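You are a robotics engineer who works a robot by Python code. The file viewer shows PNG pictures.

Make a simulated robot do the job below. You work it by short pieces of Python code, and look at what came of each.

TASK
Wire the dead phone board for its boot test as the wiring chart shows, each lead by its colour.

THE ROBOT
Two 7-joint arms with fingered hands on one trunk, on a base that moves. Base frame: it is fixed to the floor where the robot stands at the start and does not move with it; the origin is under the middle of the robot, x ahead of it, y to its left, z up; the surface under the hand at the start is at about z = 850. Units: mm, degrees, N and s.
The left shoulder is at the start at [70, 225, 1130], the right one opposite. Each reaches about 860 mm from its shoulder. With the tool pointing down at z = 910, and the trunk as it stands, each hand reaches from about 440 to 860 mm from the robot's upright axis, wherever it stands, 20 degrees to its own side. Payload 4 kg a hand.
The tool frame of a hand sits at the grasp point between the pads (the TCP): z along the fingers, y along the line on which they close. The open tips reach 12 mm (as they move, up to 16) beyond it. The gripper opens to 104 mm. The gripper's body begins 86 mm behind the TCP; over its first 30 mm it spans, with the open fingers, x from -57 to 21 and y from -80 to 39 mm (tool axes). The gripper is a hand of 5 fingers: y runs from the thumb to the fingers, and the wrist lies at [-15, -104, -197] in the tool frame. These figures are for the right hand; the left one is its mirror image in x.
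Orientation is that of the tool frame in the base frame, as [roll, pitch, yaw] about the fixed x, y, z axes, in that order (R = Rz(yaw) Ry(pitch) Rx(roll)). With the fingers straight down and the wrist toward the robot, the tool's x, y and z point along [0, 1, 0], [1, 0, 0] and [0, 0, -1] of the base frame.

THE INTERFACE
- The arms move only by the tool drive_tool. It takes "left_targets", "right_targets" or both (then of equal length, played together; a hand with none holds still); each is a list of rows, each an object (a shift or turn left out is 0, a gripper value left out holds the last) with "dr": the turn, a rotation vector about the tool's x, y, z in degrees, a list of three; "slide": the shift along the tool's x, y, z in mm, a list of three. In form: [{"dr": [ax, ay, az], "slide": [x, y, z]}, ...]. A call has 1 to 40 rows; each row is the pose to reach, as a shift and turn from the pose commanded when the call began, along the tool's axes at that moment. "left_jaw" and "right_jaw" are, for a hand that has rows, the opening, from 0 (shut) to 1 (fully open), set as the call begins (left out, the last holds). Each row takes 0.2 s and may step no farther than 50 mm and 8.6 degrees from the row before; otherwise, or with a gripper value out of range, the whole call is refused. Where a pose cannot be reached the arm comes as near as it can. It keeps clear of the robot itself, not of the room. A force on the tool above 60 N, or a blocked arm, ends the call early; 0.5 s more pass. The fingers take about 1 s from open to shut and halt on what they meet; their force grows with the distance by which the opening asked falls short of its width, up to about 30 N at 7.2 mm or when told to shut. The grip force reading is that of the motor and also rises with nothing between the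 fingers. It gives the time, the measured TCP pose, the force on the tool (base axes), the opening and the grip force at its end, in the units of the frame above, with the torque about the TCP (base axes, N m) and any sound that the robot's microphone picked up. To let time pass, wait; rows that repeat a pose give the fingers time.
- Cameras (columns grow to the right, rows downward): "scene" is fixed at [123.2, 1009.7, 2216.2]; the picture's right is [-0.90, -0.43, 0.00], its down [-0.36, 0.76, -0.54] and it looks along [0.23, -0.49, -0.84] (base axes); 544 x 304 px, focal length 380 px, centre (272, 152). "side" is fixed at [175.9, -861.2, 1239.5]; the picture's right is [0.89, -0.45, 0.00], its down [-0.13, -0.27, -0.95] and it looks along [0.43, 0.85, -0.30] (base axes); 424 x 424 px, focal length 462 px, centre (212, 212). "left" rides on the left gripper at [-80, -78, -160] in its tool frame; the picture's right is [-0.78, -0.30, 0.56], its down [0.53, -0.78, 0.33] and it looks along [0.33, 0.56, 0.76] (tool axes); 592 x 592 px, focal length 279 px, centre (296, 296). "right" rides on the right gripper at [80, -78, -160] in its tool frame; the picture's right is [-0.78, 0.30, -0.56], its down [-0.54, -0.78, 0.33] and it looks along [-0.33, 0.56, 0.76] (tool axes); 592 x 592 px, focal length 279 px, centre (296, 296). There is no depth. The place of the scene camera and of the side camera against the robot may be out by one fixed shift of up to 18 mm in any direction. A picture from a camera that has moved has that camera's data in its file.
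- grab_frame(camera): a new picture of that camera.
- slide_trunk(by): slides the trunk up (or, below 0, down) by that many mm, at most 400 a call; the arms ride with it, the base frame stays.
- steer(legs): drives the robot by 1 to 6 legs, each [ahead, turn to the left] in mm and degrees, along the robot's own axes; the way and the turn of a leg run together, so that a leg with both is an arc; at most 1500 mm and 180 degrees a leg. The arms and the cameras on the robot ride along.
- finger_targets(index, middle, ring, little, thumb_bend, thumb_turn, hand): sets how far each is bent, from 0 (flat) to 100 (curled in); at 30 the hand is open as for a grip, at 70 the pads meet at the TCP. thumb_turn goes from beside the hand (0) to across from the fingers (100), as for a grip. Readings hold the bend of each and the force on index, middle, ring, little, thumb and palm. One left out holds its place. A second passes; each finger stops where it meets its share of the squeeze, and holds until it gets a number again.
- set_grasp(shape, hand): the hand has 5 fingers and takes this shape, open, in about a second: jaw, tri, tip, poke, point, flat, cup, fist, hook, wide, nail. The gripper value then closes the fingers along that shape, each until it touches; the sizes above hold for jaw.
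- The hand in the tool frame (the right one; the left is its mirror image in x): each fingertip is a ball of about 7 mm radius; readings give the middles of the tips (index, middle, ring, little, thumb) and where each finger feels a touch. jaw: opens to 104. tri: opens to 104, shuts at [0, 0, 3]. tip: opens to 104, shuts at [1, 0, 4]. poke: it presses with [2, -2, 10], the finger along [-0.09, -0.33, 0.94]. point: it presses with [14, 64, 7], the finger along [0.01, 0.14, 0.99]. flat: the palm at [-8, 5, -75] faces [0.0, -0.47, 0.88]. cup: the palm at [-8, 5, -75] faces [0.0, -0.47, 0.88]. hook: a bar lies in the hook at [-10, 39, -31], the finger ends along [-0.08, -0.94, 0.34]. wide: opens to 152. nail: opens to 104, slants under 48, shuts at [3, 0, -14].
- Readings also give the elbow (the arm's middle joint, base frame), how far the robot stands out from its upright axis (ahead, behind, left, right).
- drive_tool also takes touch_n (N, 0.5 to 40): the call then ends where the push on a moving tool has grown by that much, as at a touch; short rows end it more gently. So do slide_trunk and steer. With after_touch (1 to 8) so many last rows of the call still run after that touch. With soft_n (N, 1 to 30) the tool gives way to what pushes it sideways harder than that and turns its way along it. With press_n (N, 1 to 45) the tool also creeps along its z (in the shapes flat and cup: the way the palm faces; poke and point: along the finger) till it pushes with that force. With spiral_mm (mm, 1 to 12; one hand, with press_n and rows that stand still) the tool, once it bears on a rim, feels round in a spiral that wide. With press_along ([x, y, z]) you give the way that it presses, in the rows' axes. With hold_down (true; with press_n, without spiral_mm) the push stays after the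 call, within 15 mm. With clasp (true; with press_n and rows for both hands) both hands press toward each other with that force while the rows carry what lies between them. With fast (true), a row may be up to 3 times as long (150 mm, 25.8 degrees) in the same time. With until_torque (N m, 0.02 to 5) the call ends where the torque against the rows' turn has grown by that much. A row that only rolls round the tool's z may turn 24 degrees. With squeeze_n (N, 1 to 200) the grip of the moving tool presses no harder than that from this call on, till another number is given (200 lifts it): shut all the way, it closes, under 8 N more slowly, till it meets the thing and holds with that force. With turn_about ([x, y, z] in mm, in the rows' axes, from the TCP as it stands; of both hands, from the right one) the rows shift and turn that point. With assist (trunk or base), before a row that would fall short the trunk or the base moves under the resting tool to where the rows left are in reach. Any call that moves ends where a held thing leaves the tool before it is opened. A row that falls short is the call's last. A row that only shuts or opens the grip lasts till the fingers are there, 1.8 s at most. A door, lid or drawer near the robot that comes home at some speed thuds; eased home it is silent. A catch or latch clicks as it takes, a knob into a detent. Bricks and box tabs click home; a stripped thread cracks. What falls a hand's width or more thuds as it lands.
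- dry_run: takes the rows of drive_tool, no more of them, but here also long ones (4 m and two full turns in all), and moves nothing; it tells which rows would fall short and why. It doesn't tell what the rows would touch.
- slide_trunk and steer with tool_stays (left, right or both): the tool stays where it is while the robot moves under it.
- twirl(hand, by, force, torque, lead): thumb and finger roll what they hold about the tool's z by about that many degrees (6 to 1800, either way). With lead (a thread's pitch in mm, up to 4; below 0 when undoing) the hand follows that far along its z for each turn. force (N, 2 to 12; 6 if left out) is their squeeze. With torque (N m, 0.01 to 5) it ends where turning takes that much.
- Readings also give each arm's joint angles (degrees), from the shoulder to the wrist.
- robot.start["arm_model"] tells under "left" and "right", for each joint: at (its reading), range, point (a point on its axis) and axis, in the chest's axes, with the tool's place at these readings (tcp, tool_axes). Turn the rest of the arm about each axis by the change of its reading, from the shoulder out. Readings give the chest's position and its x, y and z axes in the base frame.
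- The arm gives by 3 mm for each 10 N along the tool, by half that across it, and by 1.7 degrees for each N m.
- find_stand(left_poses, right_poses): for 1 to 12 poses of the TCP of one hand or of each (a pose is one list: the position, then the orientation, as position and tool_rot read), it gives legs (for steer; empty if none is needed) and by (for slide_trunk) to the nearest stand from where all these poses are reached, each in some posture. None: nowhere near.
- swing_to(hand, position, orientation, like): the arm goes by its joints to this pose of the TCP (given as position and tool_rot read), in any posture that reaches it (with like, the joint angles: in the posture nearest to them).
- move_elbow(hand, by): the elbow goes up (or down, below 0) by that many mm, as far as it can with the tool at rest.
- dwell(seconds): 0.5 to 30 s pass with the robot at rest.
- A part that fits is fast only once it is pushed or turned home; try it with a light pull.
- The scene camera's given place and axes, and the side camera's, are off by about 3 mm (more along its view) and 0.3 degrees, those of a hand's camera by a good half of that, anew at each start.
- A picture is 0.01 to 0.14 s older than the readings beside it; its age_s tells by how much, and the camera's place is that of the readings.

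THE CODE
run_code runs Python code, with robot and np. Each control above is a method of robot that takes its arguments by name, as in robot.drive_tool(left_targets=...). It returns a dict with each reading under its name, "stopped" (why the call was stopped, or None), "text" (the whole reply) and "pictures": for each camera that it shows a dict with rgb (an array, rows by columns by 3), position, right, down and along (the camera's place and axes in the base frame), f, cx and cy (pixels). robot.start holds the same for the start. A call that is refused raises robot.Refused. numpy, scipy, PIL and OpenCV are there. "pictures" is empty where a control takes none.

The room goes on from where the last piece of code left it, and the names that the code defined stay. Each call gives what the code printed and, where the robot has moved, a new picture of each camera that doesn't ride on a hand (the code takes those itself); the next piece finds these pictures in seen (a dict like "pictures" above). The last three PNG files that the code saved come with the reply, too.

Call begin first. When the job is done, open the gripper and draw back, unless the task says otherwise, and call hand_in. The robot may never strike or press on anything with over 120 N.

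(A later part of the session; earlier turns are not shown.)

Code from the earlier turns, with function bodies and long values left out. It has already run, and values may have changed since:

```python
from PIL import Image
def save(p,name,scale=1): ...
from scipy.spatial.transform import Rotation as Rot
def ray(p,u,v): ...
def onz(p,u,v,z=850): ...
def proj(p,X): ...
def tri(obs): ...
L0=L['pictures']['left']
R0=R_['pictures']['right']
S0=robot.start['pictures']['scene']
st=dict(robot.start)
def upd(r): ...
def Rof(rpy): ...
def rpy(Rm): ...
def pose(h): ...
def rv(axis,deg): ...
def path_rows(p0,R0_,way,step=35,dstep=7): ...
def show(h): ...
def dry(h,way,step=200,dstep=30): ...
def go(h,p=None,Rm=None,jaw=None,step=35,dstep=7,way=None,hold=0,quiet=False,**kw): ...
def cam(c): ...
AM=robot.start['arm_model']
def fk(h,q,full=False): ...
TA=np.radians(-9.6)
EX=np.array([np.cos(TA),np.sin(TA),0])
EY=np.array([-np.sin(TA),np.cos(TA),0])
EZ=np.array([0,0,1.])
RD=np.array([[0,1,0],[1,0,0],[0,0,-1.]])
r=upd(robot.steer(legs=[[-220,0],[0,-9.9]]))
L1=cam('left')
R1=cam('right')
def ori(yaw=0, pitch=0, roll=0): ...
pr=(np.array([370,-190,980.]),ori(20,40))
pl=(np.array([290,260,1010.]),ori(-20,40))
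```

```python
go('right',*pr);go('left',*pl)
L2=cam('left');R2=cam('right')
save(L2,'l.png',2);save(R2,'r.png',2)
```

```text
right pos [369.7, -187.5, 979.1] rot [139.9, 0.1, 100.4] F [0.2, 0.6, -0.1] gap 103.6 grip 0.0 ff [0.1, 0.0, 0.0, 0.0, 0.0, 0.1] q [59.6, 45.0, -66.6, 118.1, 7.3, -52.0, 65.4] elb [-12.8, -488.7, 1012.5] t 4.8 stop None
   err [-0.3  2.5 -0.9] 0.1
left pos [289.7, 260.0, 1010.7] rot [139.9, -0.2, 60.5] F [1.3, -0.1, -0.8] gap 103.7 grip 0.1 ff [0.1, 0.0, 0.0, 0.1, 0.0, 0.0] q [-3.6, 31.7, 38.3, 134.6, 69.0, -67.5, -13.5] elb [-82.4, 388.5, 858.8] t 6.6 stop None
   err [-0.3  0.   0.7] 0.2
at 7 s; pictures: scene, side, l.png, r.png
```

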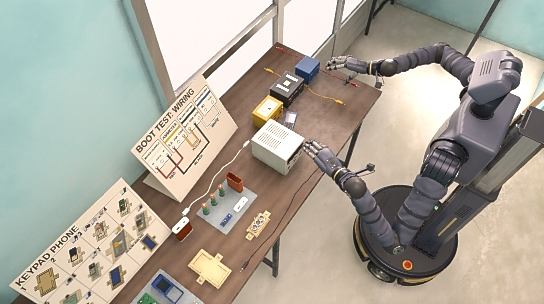

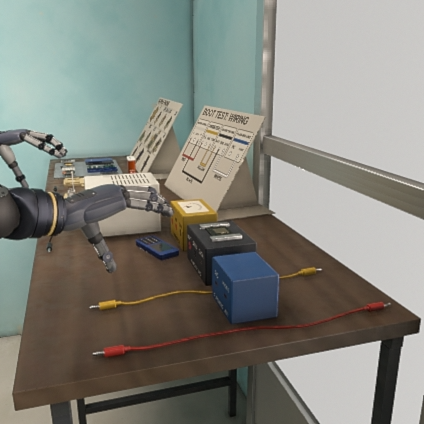

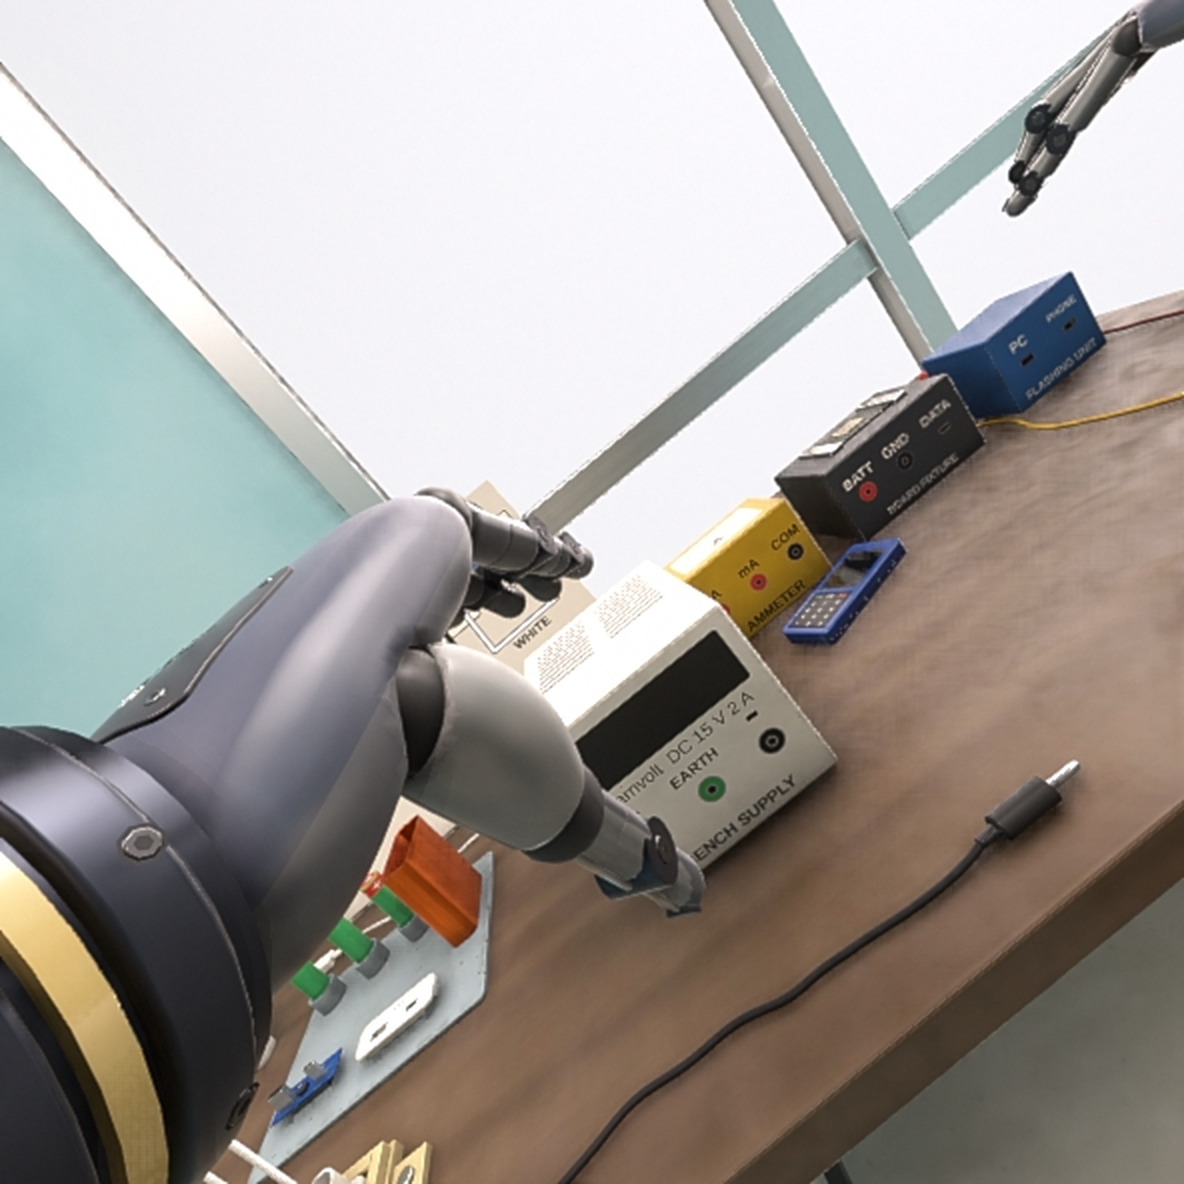

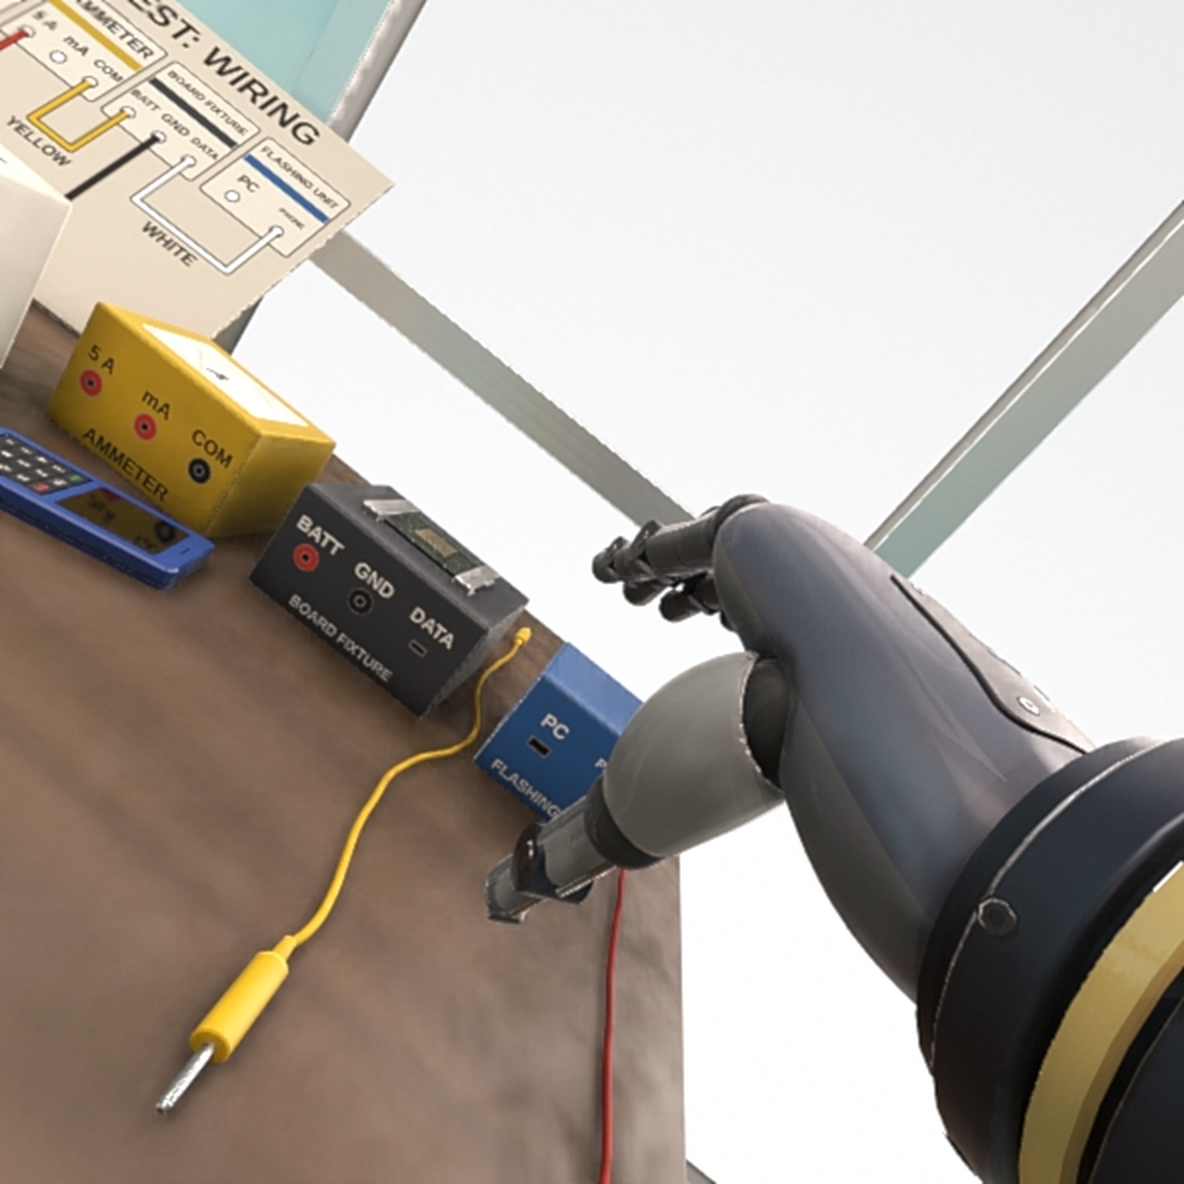

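```python
def T(*obs): return tri([(p,u/2-0.25,v/2-0.25) for p,u,v in obs])
pts={
'5A':[(L1,797,395),(R1,108,362),(R2,91,383)],
'mA':[(L1,841,363),(R1,163,399),(R2,146,427),(L2,758,582)],
'COM':[(L1,885,329),(R1,217,432),(R2,199,470),(L2,796,551)],
'BATT':[(L1,984,259),(R1,312,492),(R2,306,558),(L2,868,491)],
'GND':[(L1,1040,216),(R1,358,520),(R2,361,601),(L2,906,460)],
'DATA':[(L1,1102,171),(R2,417,648),(L2,945,428)],
'PC':[(R1,488,601),(R2,539,746),(L2,1027,359)],
'PHONE':[(R1,528,626),(L2,1070,324)],
'minus':[(L1,864,590),(L2,771,741)],
'earth':[(L1,812,618),(L2,712,789)],
'sup_br':[(L1,899,588),(L2,837,761)],
'sup_tr':[(L1,874,525),(L2,718,606)],
'sup_back_r':[(L1,752,369),(L2,645,562),(L0,1127,404)],
'amm_tl':[(R1,75,303),(R2,100,304)],
'amm_tr':[(R1,247,420),(R2,262,434),(L1,901,277),(L2,783,499)],
'amm_br':[(R1,240,466),(R2,205,540),(L1,912,340)],
'fix_tl':[(R1,289,459),(R2,311,484),(L1,955,257),(L2,833,478)],
'fix_tr':[(R1,441,546),(R2,487,625),(L1,1149,91),(L2,948,374)],
'fix_br':[(R1,417,576),(R2,421,717),(L2,986,438)],
'fl_tl':[(R1,478,576),(R2,543,677),(L2,987,341)],
'fl_tr':[(R1,566,626),(L2,1073,272)],
'yel_tip':[(R1,330,795),(R2,163,1108)],
'yel_front':[(R1,339,775),(R2,208,1047)],
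'yel_back':[(R1,353,745),(R2,273,962)],
'blk_tip':[(L1,1074,642),(L2,1078,765)],
'blk_front':[(L1,1049,653),(L2,1052,787)],
'blk_back':[(L1,1008,672),(L2,997,826)],
}
P={}
for k,o in pts.items():
    X,e=T(*o);P[k]=X;print(k,X,'bench',np.array([X@EX,X@EY]),e)
```

```text
5A [551.1 119.4 887.2] bench [523.5 209.7] [[0.2, 0.8], [1.2, -0.0], [-0.2, -0.9]]
mA [543.1  77.8 888. ] bench [522.5 167.3] [[0.2, 1.0], [1.6, -0.6], [-0.9, -1.2], [0.6, -0.0]]
COM [536.3  36.3 888.4] bench [522.8 125.3] [[0.9, 1.1], [1.1, -0.7], [0.1, -0.8], [-0.1, 0.1]]
BATT [522.3 -45.2 888.1] bench [522.5  42.6] [[0.7, 0.5], [0.9, -0.7], [-0.4, -1.1], [0.5, 0.4]]
GND [515.3 -87.5 888.9] bench [522.7  -0.3] [[0.7, 1.1], [0.6, -0.7], [0.2, -0.6], [0.2, -0.0]]
DATA [ 509.1 -131.6  888.4] bench [523.9 -44.9] [[0.1, 0.9], [1.1, -0.6], [-0.1, 0.2]]
PC [ 491.4 -223.3  889.6] bench [ 521.8 -138.2] [[0.0, -0.3], [0.2, -0.7], [0.9, 0.1]]
PHONE [ 483.2 -270.1  890.4] bench [ 521.5 -185.8] [[-0.1, -0.3], [0.5, -0.2]]
minus [371.  202.4 891.8] bench [332.  261.4] [[-0.2, 0.1], [0.3, -0.2]]
earth [379.5 243.1 890.8] bench [333.7 303. ] [[-0.3, 0.2], [0.3, -0.3]]
sup_br [370.  179.5 853.1] bench [334.8 238.7] [[-0.4, 0.2], [0.4, -0.3]]
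sup_tr [368.1 180.2 971.8] bench [332.9 239.1] [[-0.7, 0.4], [0.7, -0.5]]
sup_back_r [532.6 149.  973.8] bench [500.3 235.7] [[-0.3, -0.0], [0.8, -1.2], [-2.3, 1.6]]
amm_tl [557.6 139.1 927.8] bench [526.6 230.2] [[1.1, 0.1], [-1.3, -0.7]]
amm_tr [534.   16.8 930.2] bench [523.7 105.7] [[0.4, -2.0], [-1.4, -0.9], [0.4, -0.4], [1.9, 0.3]]
amm_br [536.9  15.3 851. ] bench [526.8 104.6] [[1.7, -0.2], [-1.1, -1.1], [0.4, 0.9]]
fix_tl [522.  -21.7 921.7] bench [518.3  65.7] [[1.1, -0.6], [-6.1, 1.4], [1.4, -3.5], [-0.8, -0.1]]
fix_tr [ 504.1 -156.   926.9] bench [523.1 -69.7] [[0.2, -0.5], [0.2, 0.4], [0.8, 1.1], [-0.7, -0.3]]
fix_br [ 502.3 -157.7  855.7] bench [521.6 -71.7] [[0.0, -0.0], [0.7, -1.2], [1.0, 0.5]]
fl_tl [ 492.3 -197.1  926.6] bench [ 518.2 -112.2] [[0.7, -0.3], [-0.9, -1.2], [1.3, -0.0]]
fl_tr [ 481.6 -294.8  925. ] bench [ 524.  -210.3] [[-0.0, 0.0], [0.0, 0.0]]
yel_tip [ 292.7 -153.9  858.5] bench [ 314.3 -103. ] [[0.1, 0.0], [-0.4, -0.0]]
yel_front [ 308.9 -155.4  856.4] bench [ 330.4 -101.7] [[0.2, 0.0], [-0.5, -0.1]]
yel_back [ 333.4 -157.4  860.5] bench [355.  -99.6] [[0.6, 0.1], [-1.4, -0.4]]
blk_tip [271.5 132.6 853.7] bench [245.5 176. ] [[-0.3, 0.1], [0.4, -0.2]]
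blk_front [274.3 146.7 853. ] bench [246.  190.4] [[0.3, -0.0], [-0.4, 0.2]]
blk_back [278.9 173.4 855.1] bench [246.1 217.5] [[-0.3, 0.1], [0.3, -0.2]]
at 7 s; pictures: none, as the robot has not moved
```

```python
def crop(p,c,half,scale):
    im=Image.fromarray(p['rgb']).crop((int(c[0]-half),int(c[1]-half),int(c[0]+half),int(c[1]+half)))
    return im.resize((int(2*half*scale),)*2,Image.LANCZOS)
def sheet(ims,name,cols=3):
    w=max(i.width for i in ims);h=max(i.height for i in ims);rows=(len(ims)+cols-1)//cols
    S=Image.new('RGB',(w*min(cols,len(ims)),h*rows))
    for k,i in enumerate(ims): S.paste(i,((k%cols)*w,(k//cols)*h))
    S.save(name)
def jaw(h,v,n=3,**kw):
    r=upd(robot.drive_tool(**{h+'_targets':[{'slide':[0,0,0]}]*n,h+'_jaw':v},**kw));return r
ims=[];ims2=[]
for sh in['tip','tri','nail']:
    upd(robot.set_grasp(shape=sh,hand='right'))
    print(sh,'open',st['right_finger_gap'],st['right_fingertips'],st['right_bend'])
    for v in(0.3,0.115):
        jaw('right',v,5);print(sh,v,st['right_finger_gap'],st['right_fingertips'],st['right_bend'])
    ims.append(crop(cam('right'),(360,340),130,2));ims2.append(crop(cam('side'),(110,225),65,4))
sheet(ims+ims2,'a.png')
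```

```text
tip open 103.4 [[0.7, 57.5, 3.1], [-8.2, -3.0, -46.1], [-25.5, -7.0, -53.6], [-35.5, -9.1, -57.5], [-0.5, -58.8, 2.0]] [30.0, 92.0, 94.0, 93.0, 30.0, 97.0]
tip 0.3 31.8 [[0.2, 21.6, 5.3], [-8.3, -3.6, -47.3], [-25.0, -6.6, -55.3], [-36.2, -8.7, -60.3], [0.2, -24.0, 3.2]] [58.0, 93.0, 95.0, 96.0, 58.0, 100.0]
tip 0.115 10.9 [[0.9, 13.2, 4.1], [-8.5, -4.1, -46.8], [-25.0, -6.6, -55.3], [-35.4, -8.3, -61.7], [0.3, -13.3, 3.2]] [64.0, 93.0, 95.0, 96.0, 66.0, 100.0]
tri open 95.8 [[7.6, 57.4, 2.4], [-8.7, 53.7, 4.8], [-25.0, -6.6, -55.3], [-35.4, -8.3, -61.7], [0.2, -58.8, 1.9]] [31.0, 34.0, 95.0, 96.0, 34.0, 97.0]
tri 0.3 31.7 [[9.2, 22.1, 3.9], [-9.1, 22.5, 4.0], [-25.0, -6.6, -55.3], [-35.4, -8.3, -61.7], [-0.5, -22.7, 2.7]] [58.0, 58.0, 95.0, 96.0, 57.0, 100.0]
tri 0.115 11.0 [[7.9, 13.3, 4.5], [-9.2, 13.8, 3.5], [-25.0, -6.6, -55.3], [-35.4, -8.3, -61.7], [0.1, -14.4, 3.5]] [65.0, 65.0, 95.0, 96.0, 66.0, 100.0]
nail open 93.7 [[0.5, 56.8, 2.9], [-8.8, -3.7, -44.9], [-25.0, -6.6, -55.3], [-35.4, -8.3, -61.7], [0.1, -58.9, 2.3]] [31.0, 91.0, 95.0, 96.0, 34.0, 97.0]
nail 0.3 31.6 [[2.5, 23.0, -14.2], [-8.6, -4.0, -47.5], [-25.0, -6.6, -55.3], [-37.7, -7.7, -62.1], [0.6, -24.4, -15.2]] [70.0, 93.0, 95.0, 96.0, 50.0, 100.0]
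nail 0.115 12.5 [[3.0, 13.0, -14.1], [-8.2, -4.3, -47.2], [-25.0, -6.6, -55.3], [-37.7, -7.7, -62.1], [3.1, -13.8, -15.1]] [73.0, 93.0, 95.0, 96.0, 50.0, 100.0]
at 22 s; pictures: scene, side, a.png
```

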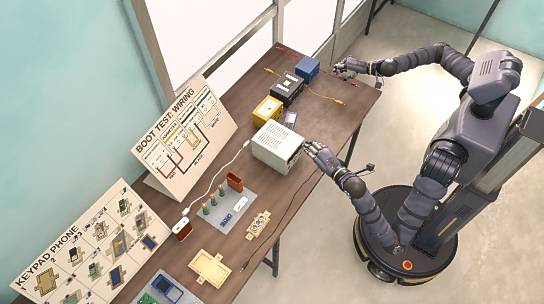

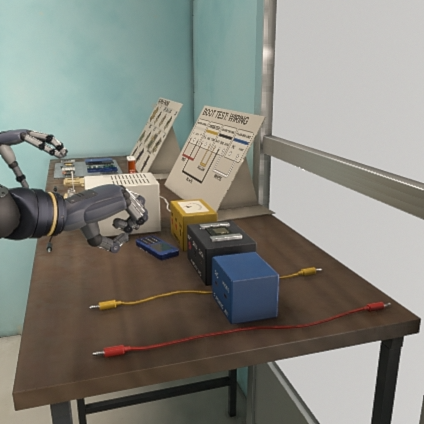

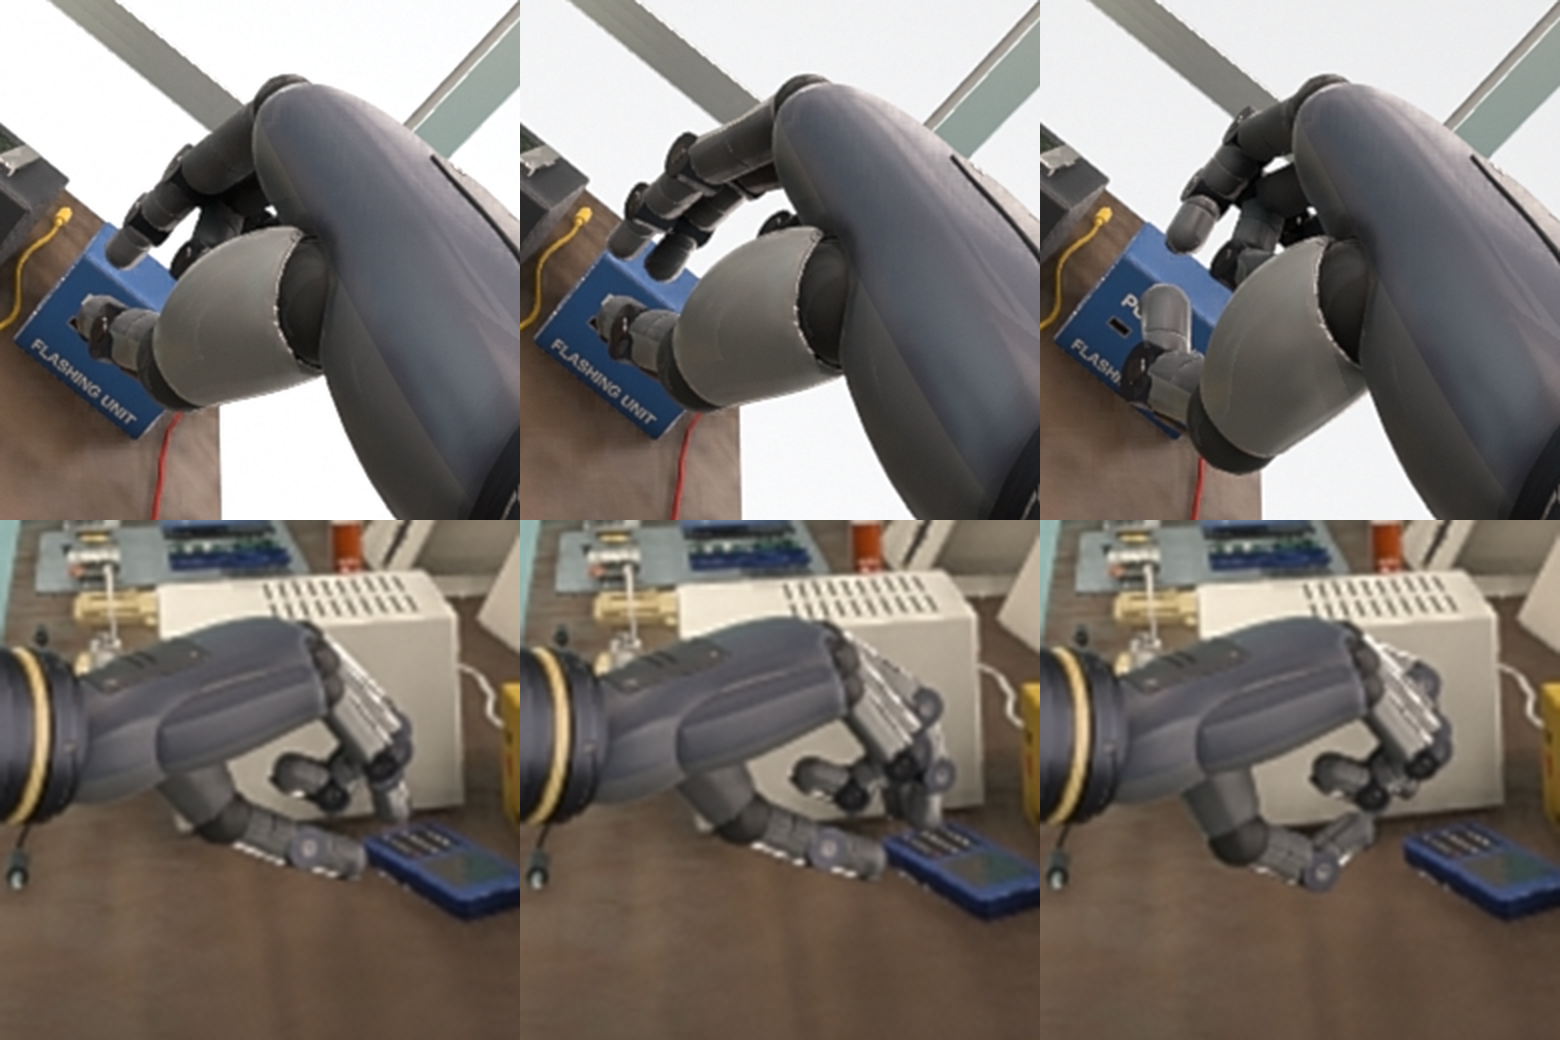

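```python
from scipy.optimize import least_squares
def B(u,v,z): return EX*u+EY*v+EZ*z
def b(X): X=np.array(X,float);return np.array([X@EX,X@EY,X[2]])
def G(h,psi=0,th=20,phi=0,el=0):
    s=1 if h=='right' else -1
    t=np.radians(th)
    d=np.array([s*np.cos(t),0,np.sin(t)]);up=np.array([s*np.sin(t),0,-np.cos(t)]);lf=np.cross(up,d)
    M=np.array([d,lf,up])  # tool -> plug frame
    return rv(EZ,np.degrees(TA)+psi)@rv([0,1,0],-el)@rv([1,0,0],s*phi)@M
def _rv(a,t):
    K=np.array([[0,-a[2],a[1]],[a[2],0,-a[0]],[-a[1],a[0],0]]);return np.eye(3)+np.sin(t)*K+(1-np.cos(t))*K@K
AMn={h:(np.array(AM[h]['at']),np.array(AM[h]['point']),np.array([np.array(a)/np.linalg.norm(a) for a in AM[h]['axis']]),np.array(AM[h]['tcp']),np.array(AM[h]['tool_axes']).T,np.array(AM[h]['range'])) for h in AM}
def fk(h,q):
    at,pt,ax,tcp,ta,rg=AMn[h];Rr=np.eye(3);t=np.zeros(3);pts=[]
    for i in range(7):
        pts.append(Rr@pt[i]+t);Ri=_rv(ax[i],np.radians(q[i]-at[i]));t=t+Rr@(pt[i]-Ri@pt[i]);Rr=Rr@Ri
    return Rr@tcp+t,Rr@ta,pts
def chest(): return np.array(st['chest position']),np.array(st['chest axes']).T
def stand(u,v,hd,z): return B(u,v,z),rv(EZ,np.degrees(TA)+hd)
def ik(h,p,Rm,ch=None,q0=None,n=4):
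    c,C=ch or chest();pl=C.T@(p-c);Rl=C.T@Rm;rg=AMn[h][5];mid=rg.mean(1);hw=(rg[:,1]-rg[:,0])/2
    def f(q):
        a,A,pts=fk(h,q);return np.r_[(a-pl),200*Rot.from_matrix(A.T@Rl).as_rotvec(),3*((q-mid)/hw)**3]
    best=None;rs=np.random.RandomState(0)
    for k in range(n):
        s=np.clip(q0 if (q0 is not None and k==0) else np.array([50,40,-30,80,0,-70,0])+rs.randn(7)*[20,20,30,20,40,20,70],rg[:,0]+1,rg[:,1]-1)
        r=least_squares(f,s,bounds=(rg[:,0],rg[:,1]),max_nfev=60)
        if best is None or r.cost<best.cost:best=r
    q=best.x;a,A,pts=fk(h,q)
    return dict(q=q.round(0),err=round(float(np.linalg.norm(best.fun[:6])),1),margin=round(float(np.min(np.minimum(q-rg[:,0],rg[:,1]-q)))),elb=b(C@pts[3]+c).round(0),wr=b(C@pts[5]+c).round(0))
print(b(st['chest position']))
for su,sv in[(-200,-35),(-100,0),(-100,200),(-50,-200)]:
  for z in(1130,1280):
    ch=stand(su,sv,0,z);print('stand',su,sv,z)
    for h in('right','left'):
        print('  ',h,'GND',ik(h,B(505,0,889),G(h,0,20,0),ch,n=2))
        print('  ',h,'GND35',ik(h,B(505,0,889),G(h,0,20,35),ch,n=2))
```

```text
[-217.7  -37.2 1130. ]
stand -200 -35 1130
   right GND {'q': array([ 84., -23., -90.,  20.,  46., -95., 139.]), 'err': 19.4, 'margin': 0, 'elb': array([ 164., -113., 1097.]), 'wr': array([ 402.,   85., 1071.])}
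   right GND35 {'q': array([ 82.,  -2., -79.,  46.,  62., -84., 149.]), 'err': 0.0, 'margin': 21, 'elb': array([ 196., -230., 1088.]), 'wr': array([ 424.,  -18., 1096.])}
   left GND {'q': array([ 83., -14., -87.,  29.,  43., -99., 138.]), 'err': 0.1, 'margin': 9, 'elb': array([ 183.,   91., 1092.]), 'wr': array([ 423., -104., 1069.])}
   left GND35 {'q': array([ 81.,  10., -78.,  57.,  63., -85., 148.]), 'err': 0.0, 'margin': 24, 'elb': array([ 195.,  227., 1082.]), 'wr': array([ 423.,   18., 1097.])}
stand -200 -35 1280
   right GND {'q': array([ 68., -23., -90.,  16.,  36., -80., 145.]), 'err': 39.0, 'margin': 0, 'elb': array([ 145., -113., 1172.]), 'wr': array([ 382.,   65., 1079.])}
   right GND35 {'q': array([ 67., -10., -69.,  27.,  44., -70., 141.]), 'err': 0.1, 'margin': 13, 'elb': array([ 167., -183., 1159.]), 'wr': array([ 423.,  -18., 1096.])}
   left GND {'q': array([ 67., -23., -69.,   8.,  16., -79., 138.]), 'err': 14.1, 'margin': 0, 'elb': array([ 147.,   46., 1172.]), 'wr': array([ 407.,  -93., 1073.])}
   left GND35 {'q': array([ 60.,   1., -57.,  44.,  35., -77., 138.]), 'err': 0.0, 'margin': 24, 'elb': array([ 160.,  181., 1123.]), 'wr': array([ 423.,   18., 1097.])}
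stand -100 0 1130
   right GND {'q': array([  94.,   -7., -109.,   64.,   73., -104.,  165.]), 'err': 0.1, 'margin': 7, 'elb': array([ 295., -168., 1147.]), 'wr': array([ 424.,  104., 1069.])}
   right GND35 {'q': array([ 77.,  15., -78.,  85.,  61., -94., 167.]), 'err': 0.1, 'margin': 5, 'elb': array([ 286., -294., 1061.]), 'wr': array([ 424.,  -18., 1096.])}
   left GND {'q': array([  94.,   -7., -109.,   64.,   73., -104.,  165.]), 'err': 0.1, 'margin': 7, 'elb': array([ 295.,  168., 1147.]), 'wr': array([ 423., -104., 1069.])}
   left GND35 {'q': array([ 77.,  15., -78.,  85.,  61., -94., 167.]), 'err': 0.1, 'margin': 5, 'elb': array([ 286.,  294., 1061.]), 'wr': array([ 423.,   18., 1097.])}
stand -100 0 1280
   right GND {'q': array([  54.,  -12.,  -67.,   49.,    8., -107.,  147.]), 'err': 0.1, 'margin': 8, 'elb': array([ 233., -139., 1099.]), 'wr': array([ 423.,  104., 1069.])}
   right GND35 {'q': array([ 41.,   2., -45.,  75.,  16., -95., 143.]), 'err': 0.0, 'margin': 20, 'elb': array([ 196., -222., 1039.]), 'wr': array([ 423.,  -18., 1096.])}
   left GND {'q': array([  54.,  -12.,  -67.,   49.,    7., -107.,  147.]), 'err': 0.1, 'margin': 8, 'elb': array([ 233.,  139., 1099.]), 'wr': array([ 423., -104., 1069.])}
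   left GND35 {'q': array([ 41.,   2., -45.,  75.,  16., -95., 143.]), 'err': 0.0, 'margin': 20, 'elb': array([ 196.,  222., 1039.]), 'wr': array([ 423.,   18., 1096.])}
stand -100 200 1130
   right GND {'q': array([  37.,  -13.,   -9.,   91.,  -50., -112.,   85.]), 'err': 0.1, 'margin': 3, 'elb': array([178.,  52., 886.]), 'wr': array([ 423.,  104., 1069.])}
   right GND35 {'q': array([ 78.,  45., -79.,  97.,  67., -86., 153.]), 'err': 0.0, 'margin': 19, 'elb': array([ 212., -245., 1082.]), 'wr': array([ 424.,  -18., 1096.])}
   left GND {'q': array([  83.,  -23.,  -90.,   48.,   52., -102.,  161.]), 'err': 69.8, 'margin': 0, 'elb': array([ 264.,  277., 1095.]), 'wr': array([ 381.,  -10., 1080.])}
   left GND35 {'q': array([ 82., -21., -83.,  43.,  62., -88., 166.]), 'err': 0.1, 'margin': 2, 'elb': array([ 268.,  287., 1093.]), 'wr': array([ 423.,   18., 1097.])}
stand -100 200 1280
   right GND {'q': array([  27.,   -4.,  -18.,   80.,  -37., -100.,  106.]), 'err': 0.0, 'margin': 15, 'elb': array([138.,   4., 997.]), 'wr': array([ 423.,  104., 1069.])}
   right GND35 {'q': array([ 36.,  28., -38.,  88.,  31., -90., 133.]), 'err': 0.0, 'margin': 25, 'elb': array([ 157., -171., 1050.]), 'wr': array([ 423.,  -18., 1096.])}
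   left GND {'q': array([ 65., -23., -90.,  42.,  36., -91., 162.]), 'err': 81.9, 'margin': 0, 'elb': array([ 238.,  277., 1154.]), 'wr': array([ 372.,    5., 1091.])}
   left GND35 {'q': array([ 67., -23., -90.,  34.,  54., -72., 164.]), 'err': 9.4, 'margin': 0, 'elb': array([ 243.,  277., 1167.]), 'wr': array([ 417.,   30., 1096.])}
stand -50 -200 1130
   right GND {'q': array([  83.,  -23.,  -90.,   55.,   55., -108.,  167.]), 'err': 59.3, 'margin': 0, 'elb': array([ 313., -278., 1092.]), 'wr': array([ 395.,   22., 1082.])}
   right GND35 {'q': array([ 73., -18., -73.,  60.,  48., -99., 172.]), 'err': 0.1, 'margin': 0, 'elb': array([ 317., -306., 1048.]), 'wr': array([ 424.,  -18., 1096.])}
   left GND {'q': array([  30.,  -15.,  -10.,  103.,  -55., -114.,   79.]), 'err': 0.1, 'margin': 1, 'elb': array([194., -66., 864.]), 'wr': array([ 423., -104., 1069.])}
   left GND35 {'q': array([ 76.,  50., -78., 109.,  66., -88., 159.]), 'err': 0.1, 'margin': 13, 'elb': array([ 239.,  267., 1078.]), 'wr': array([ 423.,   18., 1097.])}
stand -50 -200 1280
   right GND {'q': array([ 63., -23., -90.,  48.,  35., -98., 166.]), 'err': 69.1, 'margin': 0, 'elb': array([ 282., -278., 1144.]), 'wr': array([ 388.,    9., 1089.])}
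   right GND35 {'q': array([ 55., -21., -69.,  47.,  28., -86., 165.]), 'err': 0.1, 'margin': 2, 'elb': array([ 269., -287., 1112.]), 'wr': array([ 423.,  -18., 1096.])}
   left GND {'q': array([  18.,   -6.,  -17.,   92.,  -42., -102.,  102.]), 'err': 0.0, 'margin': 13, 'elb': array([141., -15., 975.]), 'wr': array([ 423., -104., 1069.])}
   left GND35 {'q': array([ 28.,  31., -35., 100.,  30., -93., 136.]), 'err': 0.0, 'margin': 22, 'elb': array([ 170.,  187., 1034.]), 'wr': array([ 423.,   18., 1096.])}
at 22 s; pictures: none, as the robot has not moved
```

```python
def base():
    c=b(st['chest position']);A=st['chest axes'][0];return c[0],c[1],np.degrees(np.arctan2(A[1],A[0])-TA),c[2]
def wrap(a): return (a+180)%360-180
def drive_to(u,v,hd=0,**kw):
    u0,v0,h0,_=base();d=np.hypot(u-u0,v-v0);a=np.degrees(np.arctan2(v-v0,u-u0))
    opts=[(abs(wrap(a-h0))+abs(wrap(hd-a)),a,d),(abs(wrap(a+180-h0))+abs(wrap(hd-a-180)),a+180,-d)]
    _,a,d=min(opts)
    legs=[[0,float(wrap(a-h0))],[float(d),0],[0,float(wrap(hd-a))]]
    legs=[l for l in legs if abs(l[0])>1 or abs(l[1])>0.3]
    r=upd(robot.steer(legs=legs,**kw));print('legs',np.array(legs).tolist(),'base',np.array(base()),r['stopped']);return r
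def trunk(z,**kw):
    r=upd(robot.slide_trunk(by=float(z-base()[3]),**kw));print('trunk',np.array(base()),r['stopped'])
upd(robot.set_grasp(shape='tip',hand='right'));upd(robot.set_grasp(shape='tip',hand='left'))
trunk(1290)
go('right',B(330,-200,1170),ori(0,20),jaw=0.3);go('left',B(300,250,1180),ori(0,20),jaw=0.3)
print(st['stands out'])
```

```text
trunk [-216.2  -37.6   -0.2 1289.1] None
right pos [291.2, -252.7, 1171.2] rot [159.8, -0.2, 80.3] F [-0.4, -0.6, 0.6] gap 29.7 grip 0.1 ff [0.0, 0.0, 0.0, 0.0, 0.1, 0.0] q [71.8, 48.6, -62.3, 128.4, 34.2, -89.0, 67.8] elb [-10.4, -501.3, 1225.0] t 28.2 stop None
   err [-0.8 -0.5  1.2] 0.3
left pos [336.1, 196.7, 1180.8] rot [160.3, 0.2, 80.3] F [-0.3, 0.7, 0.3] gap 27.0 grip 0.0 ff [0.1, 0.0, 0.1, 0.0, 0.1, 0.1] q [31.7, 41.0, -3.1, 132.6, 35.1, -97.4, 28.6] elb [71.4, 397.5, 1087.7] t 29.8 stop None
   err [-1.4  0.2  0.8] 0.4
[581.0, 270.0, 519.0, 534.0]
at 30 s; pictures: scene, side
```

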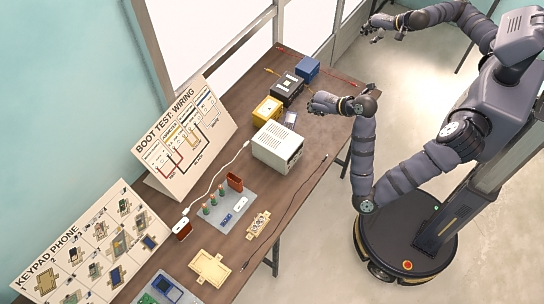

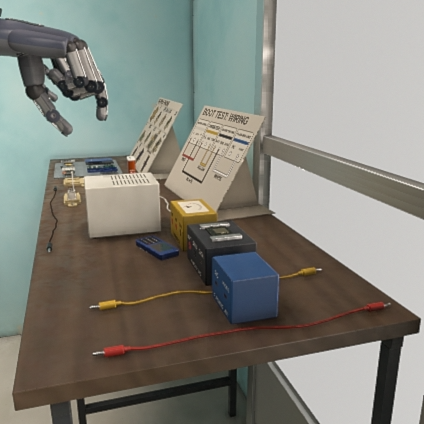

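```python
drive_to(-120,330,0)
L3=cam('left');R3=cam('right')
save(L3,'l.png',2);save(R3,'r.png',2)
show('left');show('right')
```

```text
legs [[0.0, 75.42926704049876], [380.05974810386374, 0.0], [0.0, -75.26457784326625]] base [-121.2  330.9    0.1 1288.2] None
left pos [492.3, 545.3, 1180.0] rot [160.1, 0.1, 81.0] F [0.2, 0.0, -0.2] gap 30.0 grip 0.1 ff [0.1, 0.0, 0.0, 0.0, 0.0, 0.0] q [31.6, 40.9, -3.2, 132.8, 34.7, -97.4, 28.9] elb [225.0, 748.1, 1087.5] t 38.8 stop None
right pos [450.2, 96.5, 1170.2] rot [160.0, -0.1, 80.7] F [0.3, -0.1, -0.1] gap 29.0 grip 0.1 ff [0.1, 0.1, 0.0, 0.0, 0.1, 0.0] q [71.7, 48.4, -62.2, 128.2, 34.2, -89.1, 67.6] elb [149.1, -155.8, 1225.5] t 38.8 stop None
at 39 s; pictures: scene, side, l.png, r.png
```

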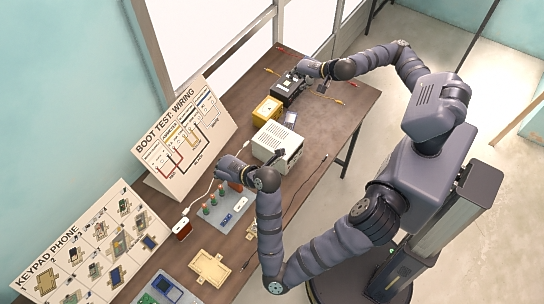

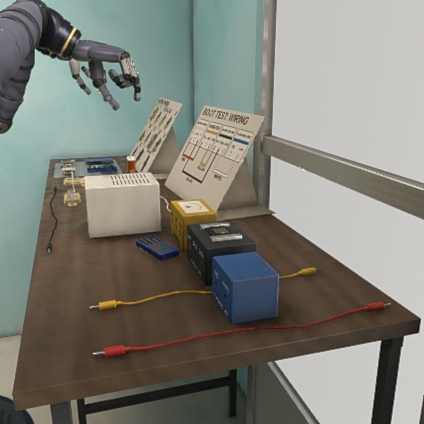

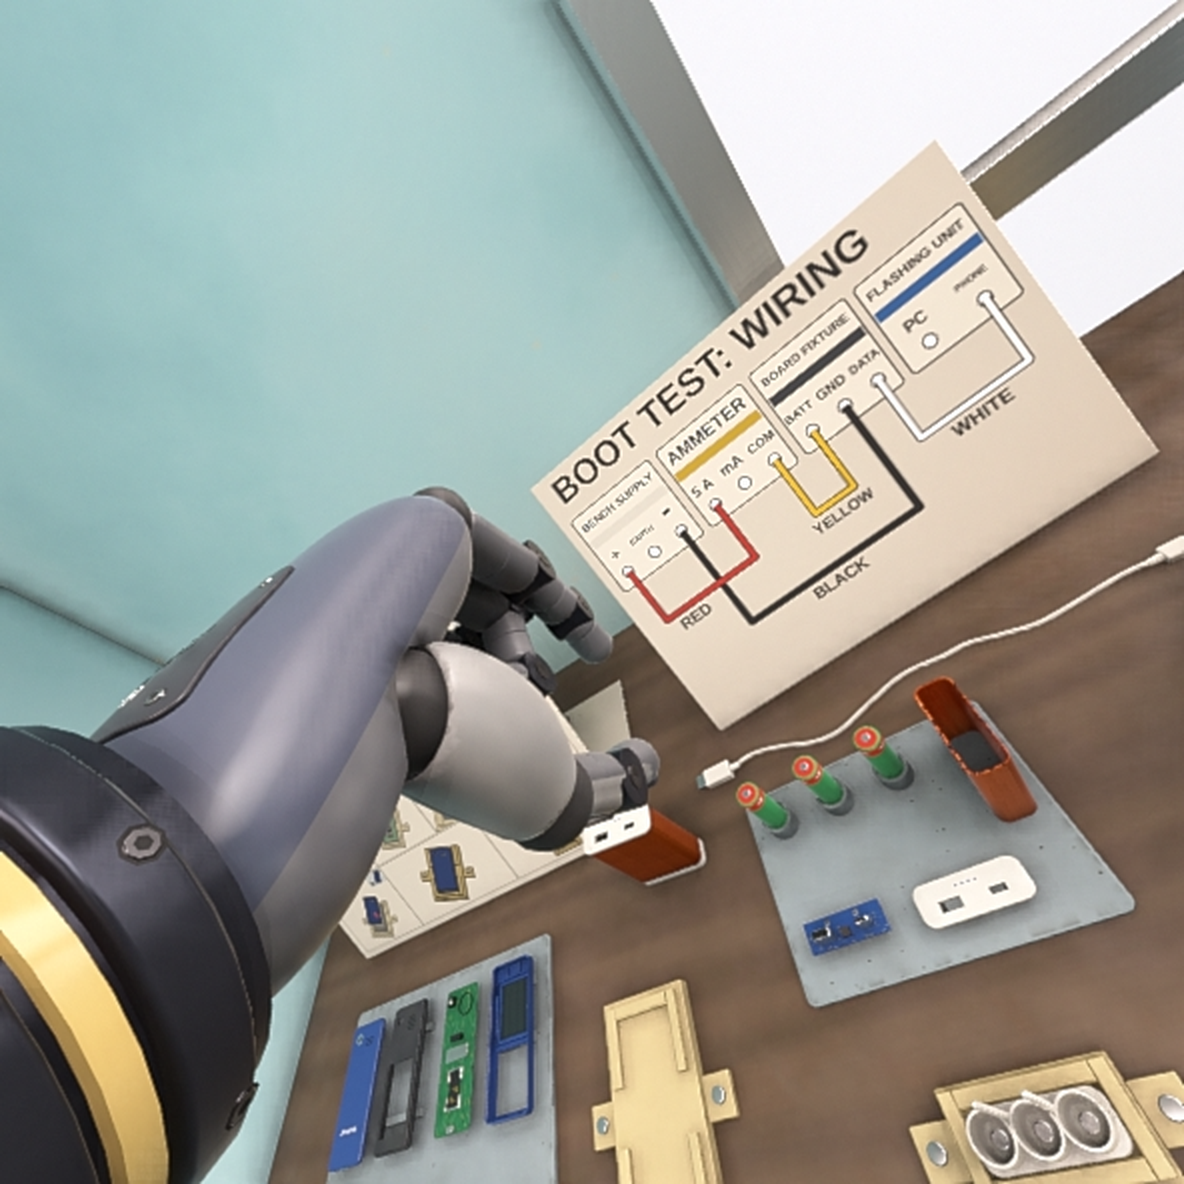

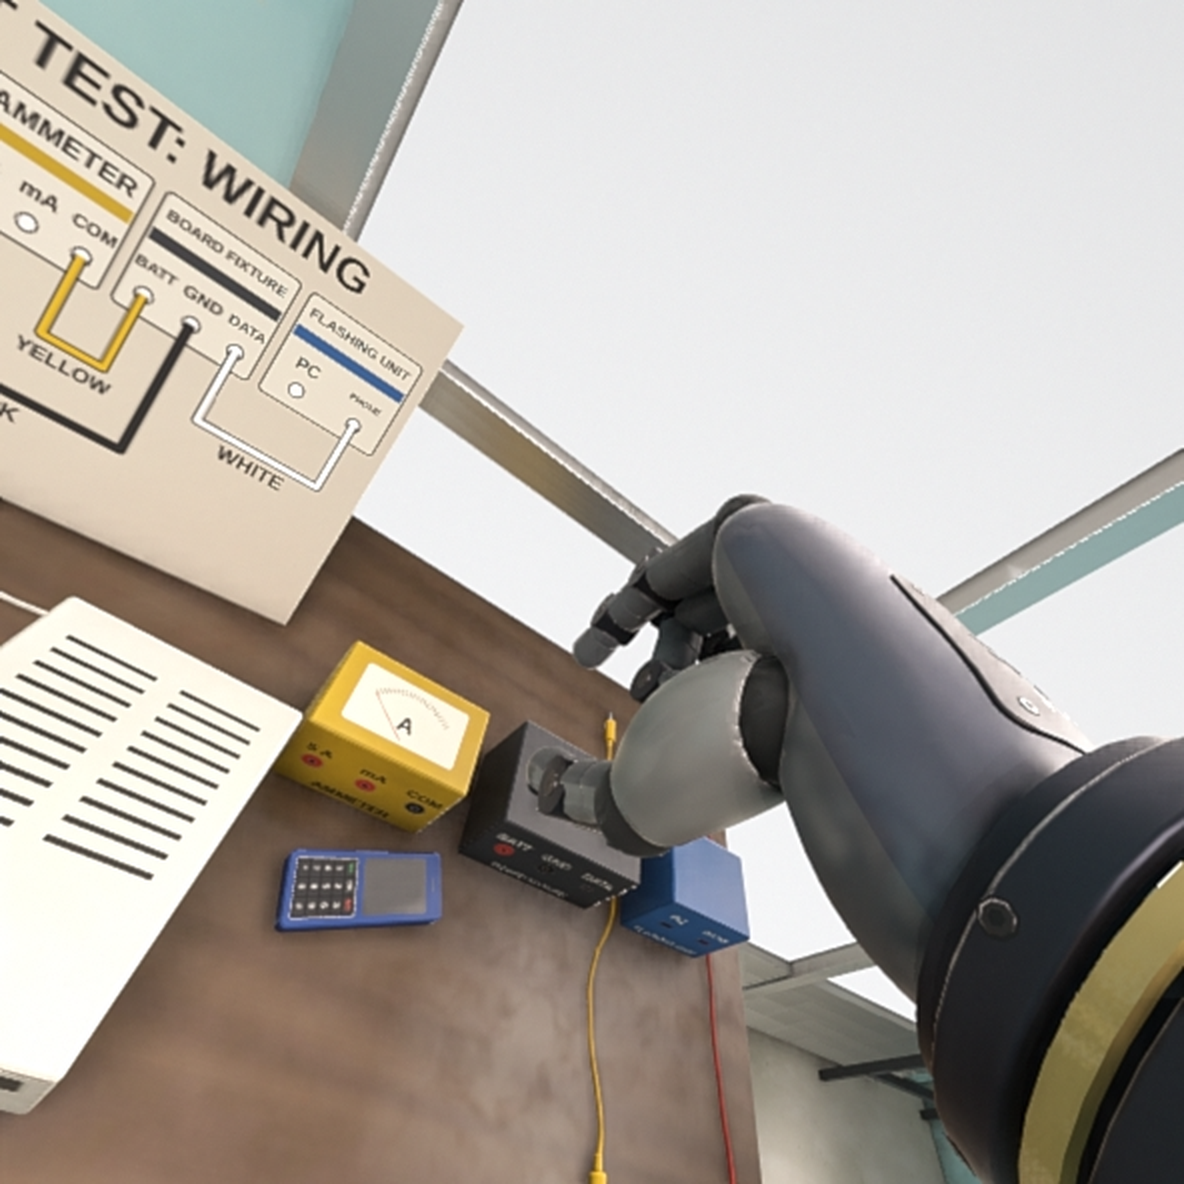

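```python
pts2={
'chart_tr':[(L3,935,141),(R3,464,325),(L0,748,7),(L1,492,141)],
'chart_tl':[(L3,532,488),(L0,335,407),(L1,234,452)],
'chart_br':[(L3,1158,452),(R3,286,625),(L0,923,400),(L1,691,397)],
'chart_bl':[(L3,723,729),(L0,545,627)],
'bat1':[(L3,868,738),(L0,629,667)],
'bat2':[(L3,806,768),(L0,583,686)],
'whiteL':[(L3,717,775),(L0,538,666)],
'whiteR':[(L3,1172,549),(R0,0,521)],
'case_back':[(L3,932,682),(L0,674,630)],
'case_front':[(L3,990,771),(L0,692,686)],
'sup_back_l':[(R3,76,597),(L0,871,511),(L1,620,466)],
'sup_back_r':[(R3,301,714),(L1,752,369),(L0,1127,404)],
'jigscrew1':[(L3,937,1153),(L0,629,936)],
'jigscrew2':[(L3,1171,1108),(L0,758,915)],
'redfar':[(R1,612,505),(S0,843/1.5,150/1.5)],
'yelfar':[(R1,504,447),(R0,543,688),(R3,611,728)],
}
for k,o in pts2.items():
    X,e=T(*o);P[k]=X;print(k,b(X),e)
for n,(p,u,v) in dict(ph1=(R3,279,928),ph2=(R3,442,920),ph3=(R3,438,853),ph4=(R3,291,851)).items(): print(n,b(onz(p,u/2,v/2,862)))
for n,(p,u,v) in dict(corner=(R1,465,1009),edge=(R1,0,858),e2=(L1,1180,660),far=(R1,245,170),farc=(R1,645,500)).items(): print(n,b(onz(p,u/2,v/2,850)))
```

```text
chart_tr [ 790.   299.3 1115.7] [[0.9, 1.3], [1.1, -1.4], [-0.0, 1.7], [-0.2, -0.6]]
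chart_tl [ 747.6  711.2 1117.4] [[0.6, 1.0], [-0.0, 0.0], [-0.8, -0.8]]
chart_br [642.9 283.2 855.5] [[1.2, 2.0], [0.7, -2.3], [0.5, 1.2], [0.3, -1.2]]
chart_bl [599.7 695.1 862.3] [[0.3, 0.3], [-0.2, -0.2]]
bat1 [493.9 575.5 919.2] [[0.8, 0.8], [-0.5, -0.6]]
bat2 [493.4 623.7 919. ] [[0.7, 0.7], [-0.5, -0.5]]
whiteL [563.9 718.2 852.9] [[0.3, 0.4], [-0.3, -0.3]]
whiteR [566.1 330.2 844.5] [[5.0, 1.8], [1.5, -3.8]]
case_back [500.7 521.1 936.5] [[0.6, 0.5], [-0.4, -0.4]]
case_front [454.3 525.3 911. ] [[-4.6, -4.3], [2.4, 3.4]]
sup_back_l [501.1 361.6 976. ] [[1.8, -2.4], [0.7, 1.7], [0.5, 0.2]]
sup_back_r [496.3 235.9 977.5] [[1.7, -1.6], [-0.0, 0.0], [0.5, 2.4]]
jigscrew1 [299.9 655.7 859.5] [[0.9, 1.4], [-0.4, -0.7]]
jigscrew2 [300.  544.9 856.3] [[1.7, 1.7], [-0.6, -1.0]]
redfar [ 780.5 -244.8  845.1] [[2.0, -1.0], [0.2, 1.2]]
yelfar [728.6 -79.8 857.8] [[0.5, -0.1], [-0.6, -0.5], [0.1, 0.5]]
ph1 [426.1 172.8 862. ]
ph2 [464.7  66.7 862. ]
ph3 [508.6  85.8 862. ]
ph4 [469.9 188.4 862. ]
corner [ 212.6 -282.9  850. ]
edge [211.2  49.4 850. ]
e2 [211.4 140.3 850. ]
far [831.4 300.4 850. ]
farc [ 815.  -283.3  850. ]
at 39 s; pictures: none, as the robot has not moved
```

```python
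HS=np.array([(0,-18,3,8),(0,-30,-18,10),(0,-42,-50,13),(0,-45,-80,20),(1,17,4,8),(3,26,-14,9),(6,33,-35,9),(9,30,-57,10),(12,27,-78,12),
(-9,27,-22,9),(-9,2,-25,9),(-27,22,-22,9),(-26,-2,-30,9),(-44,18,-30,9),(-36,-3,-38,8),(-47,18,-80,12),(-15,-10,-105,35),(-15,-45,-130,38),(-15,-68,-150,42),(-15,-104,-197,52),(80,-78,-160,18),(50,-80,-165,8)],float)
def spheres(h,p,Rm):
    Q=HS[:,:3].copy()
    if h=='left':Q[:,0]*=-1
    return Q@Rm.T+p,HS[:,3]
BOX={'table':([212,-283,800],[815,1500,850]),'supply':([333,236,850],[501,366,974]),'amm':([523,105,850],[600,230,929]),'fix':([523,-70,850],[615,66,934]),'flash':([522,-211,850],[602,-112,927]),
'phone':([425,66,850],[510,190,865]),'tray':([380,490,850],[520,700,940]),'jig':([265,530,850],[335,670,930]),'wall':([835,-2000,0],[1000,2000,2000]),'pbank':([490,740,850],[560,830,940])}
for k in range(6): BOX['chart%d'%k]=([640+24.5*k-5,280,850],[830,440,850+45*(k+1)]);BOX['chartb%d'%k]=([600+24.5*k,440,850],[830,715,850+45*(k+1)])
BM=np.array([EX,EY,EZ])
def clear(Q,r,skip=()):
    q=Q@BM.T;out=(1e9,None,None)
    for n,(lo,hi) in BOX.items():
        if n in skip: continue
        d=np.linalg.norm(np.maximum(np.maximum(np.array(lo)-q,q-np.array(hi)),0),axis=1)-r;i=int(d.argmin())
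        if d[i]<out[0]:out=(round(float(d[i]),1),n,i)
    return out
def armsph(h,q,ch=None):
    c,C=ch or chest();a,A,pts=fk(h,q);e=C@pts[3]+c;w=C@pts[5]+c;s=C@pts[1]+c
    Q=[e+(w-e)*t for t in np.linspace(0,1,5)]+[s+(e-s)*t for t in(0.3,0.6)]
    return np.array(Q),np.array([68,55,52,50,52,62,62.])
def chk(h,p,Rm,ch=None,n=2,skip=()):
    k=ik(h,p,Rm,ch,q0=np.array(st[h+'_joint angles']),n=n)
    return k,'hand',clear(*spheres(h,p,Rm),skip),'arm',clear(*armsph(h,k['q'],ch))
CAMP={'right':np.array([80,-78,-160.]),'left':np.array([-80,-78,-160.])}
def camaxes(p,h):
    Rm=pose(h)[1];return Rm.T@np.array([p['right'],p['down'],p['along']]).T
CAMR={'right':camaxes(R3,'right'),'left':camaxes(L3,'left')}
print(np.round(CAMR['right'],3).tolist(),np.round(CAMR['left'],3).tolist())
ch=stand(-250,-30,0,1290)
for ps,pp in[(-90,B(246,208,859)),(-45,B(260,230,900)),(0,B(290,261,890)),(0,B(315,261,890))]:
    for ph in(0,25): print(ps,ph,chk('left',pp,G('left',ps,20,ph),ch))
```

```text
[[-0.776, -0.535, -0.335], [0.296, -0.777, 0.555], [-0.557, 0.332, 0.761]] [[-0.775, 0.537, 0.332], [-0.298, -0.775, 0.558], [0.557, 0.334, 0.761]]
-90 0 ({'q': array([ 18.,  56., -45., 106.,  39., -40.,  52.]), 'err': 0.0, 'margin': 38, 'elb': array([-108.,  461., 1109.]), 'wr': array([ 142.,  290., 1039.])}, 'hand', (-2.4, 'table', 4), 'arm', (150.5, 'supply', 4))
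-90 25 ({'q': array([ 43.,  53., -63.,  92.,  69., -58.,  43.]), 'err': 0.0, 'margin': 52, 'elb': array([ -30.,  448., 1139.]), 'wr': array([ 227.,  290., 1066.])}, 'hand', (-8.0, 'table', 4), 'arm', (90.2, 'supply', 4))
-45 0 ({'q': array([  4.,  29., -19., 116.,   0., -80.,  79.]), 'err': 0.0, 'margin': 28, 'elb': array([-139.,  352., 1002.]), 'wr': array([ 128.,  214., 1080.])}, 'hand', (38.6, 'table', 4), 'arm', (180.5, 'supply', 4))
-45 25 ({'q': array([ 40.,  58., -59., 105.,  50., -67., 101.]), 'err': 0.0, 'margin': 39, 'elb': array([ -51.,  466., 1152.]), 'wr': array([ 189.,  275., 1107.])}, 'hand', (31.5, 'supply', 8), 'arm', (142.8, 'supply', 4))
0 0 ({'q': array([ 13.,  -0.,  -6.,  99., -38., -95.,  94.]), 'err': 0.0, 'margin': 20, 'elb': array([-85., 191., 974.]), 'wr': array([ 208.,  157., 1070.])}, 'hand', (28.6, 'table', 4), 'arm', (123.8, 'supply', 4))
0 25 ({'q': array([ 24.,  40., -33., 101.,  26., -93., 131.]), 'err': 0.0, 'margin': 22, 'elb': array([ -58.,  398., 1060.]), 'wr': array([ 208.,  243., 1097.])}, 'hand', (21.7, 'table', 4), 'arm', (120.8, 'supply', 4))
0 0 ({'q': array([ 18.,   0.,  -7.,  93., -37., -95.,  95.]), 'err': 0.0, 'margin': 20, 'elb': array([-62., 195., 981.]), 'wr': array([ 233.,  157., 1070.])}, 'hand', (7.7, 'supply', 4), 'arm', (110.0, 'supply', 4))
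0 25 ({'q': array([ 29.,  38., -35.,  96.,  27., -91., 130.]), 'err': 0.0, 'margin': 24, 'elb': array([ -38.,  390., 1065.]), 'wr': array([ 233.,  243., 1097.])}, 'hand', (7.7, 'supply', 4), 'arm', (108.4, 'supply', 4))
at 39 s; pictures: none, as the robot has not moved
```

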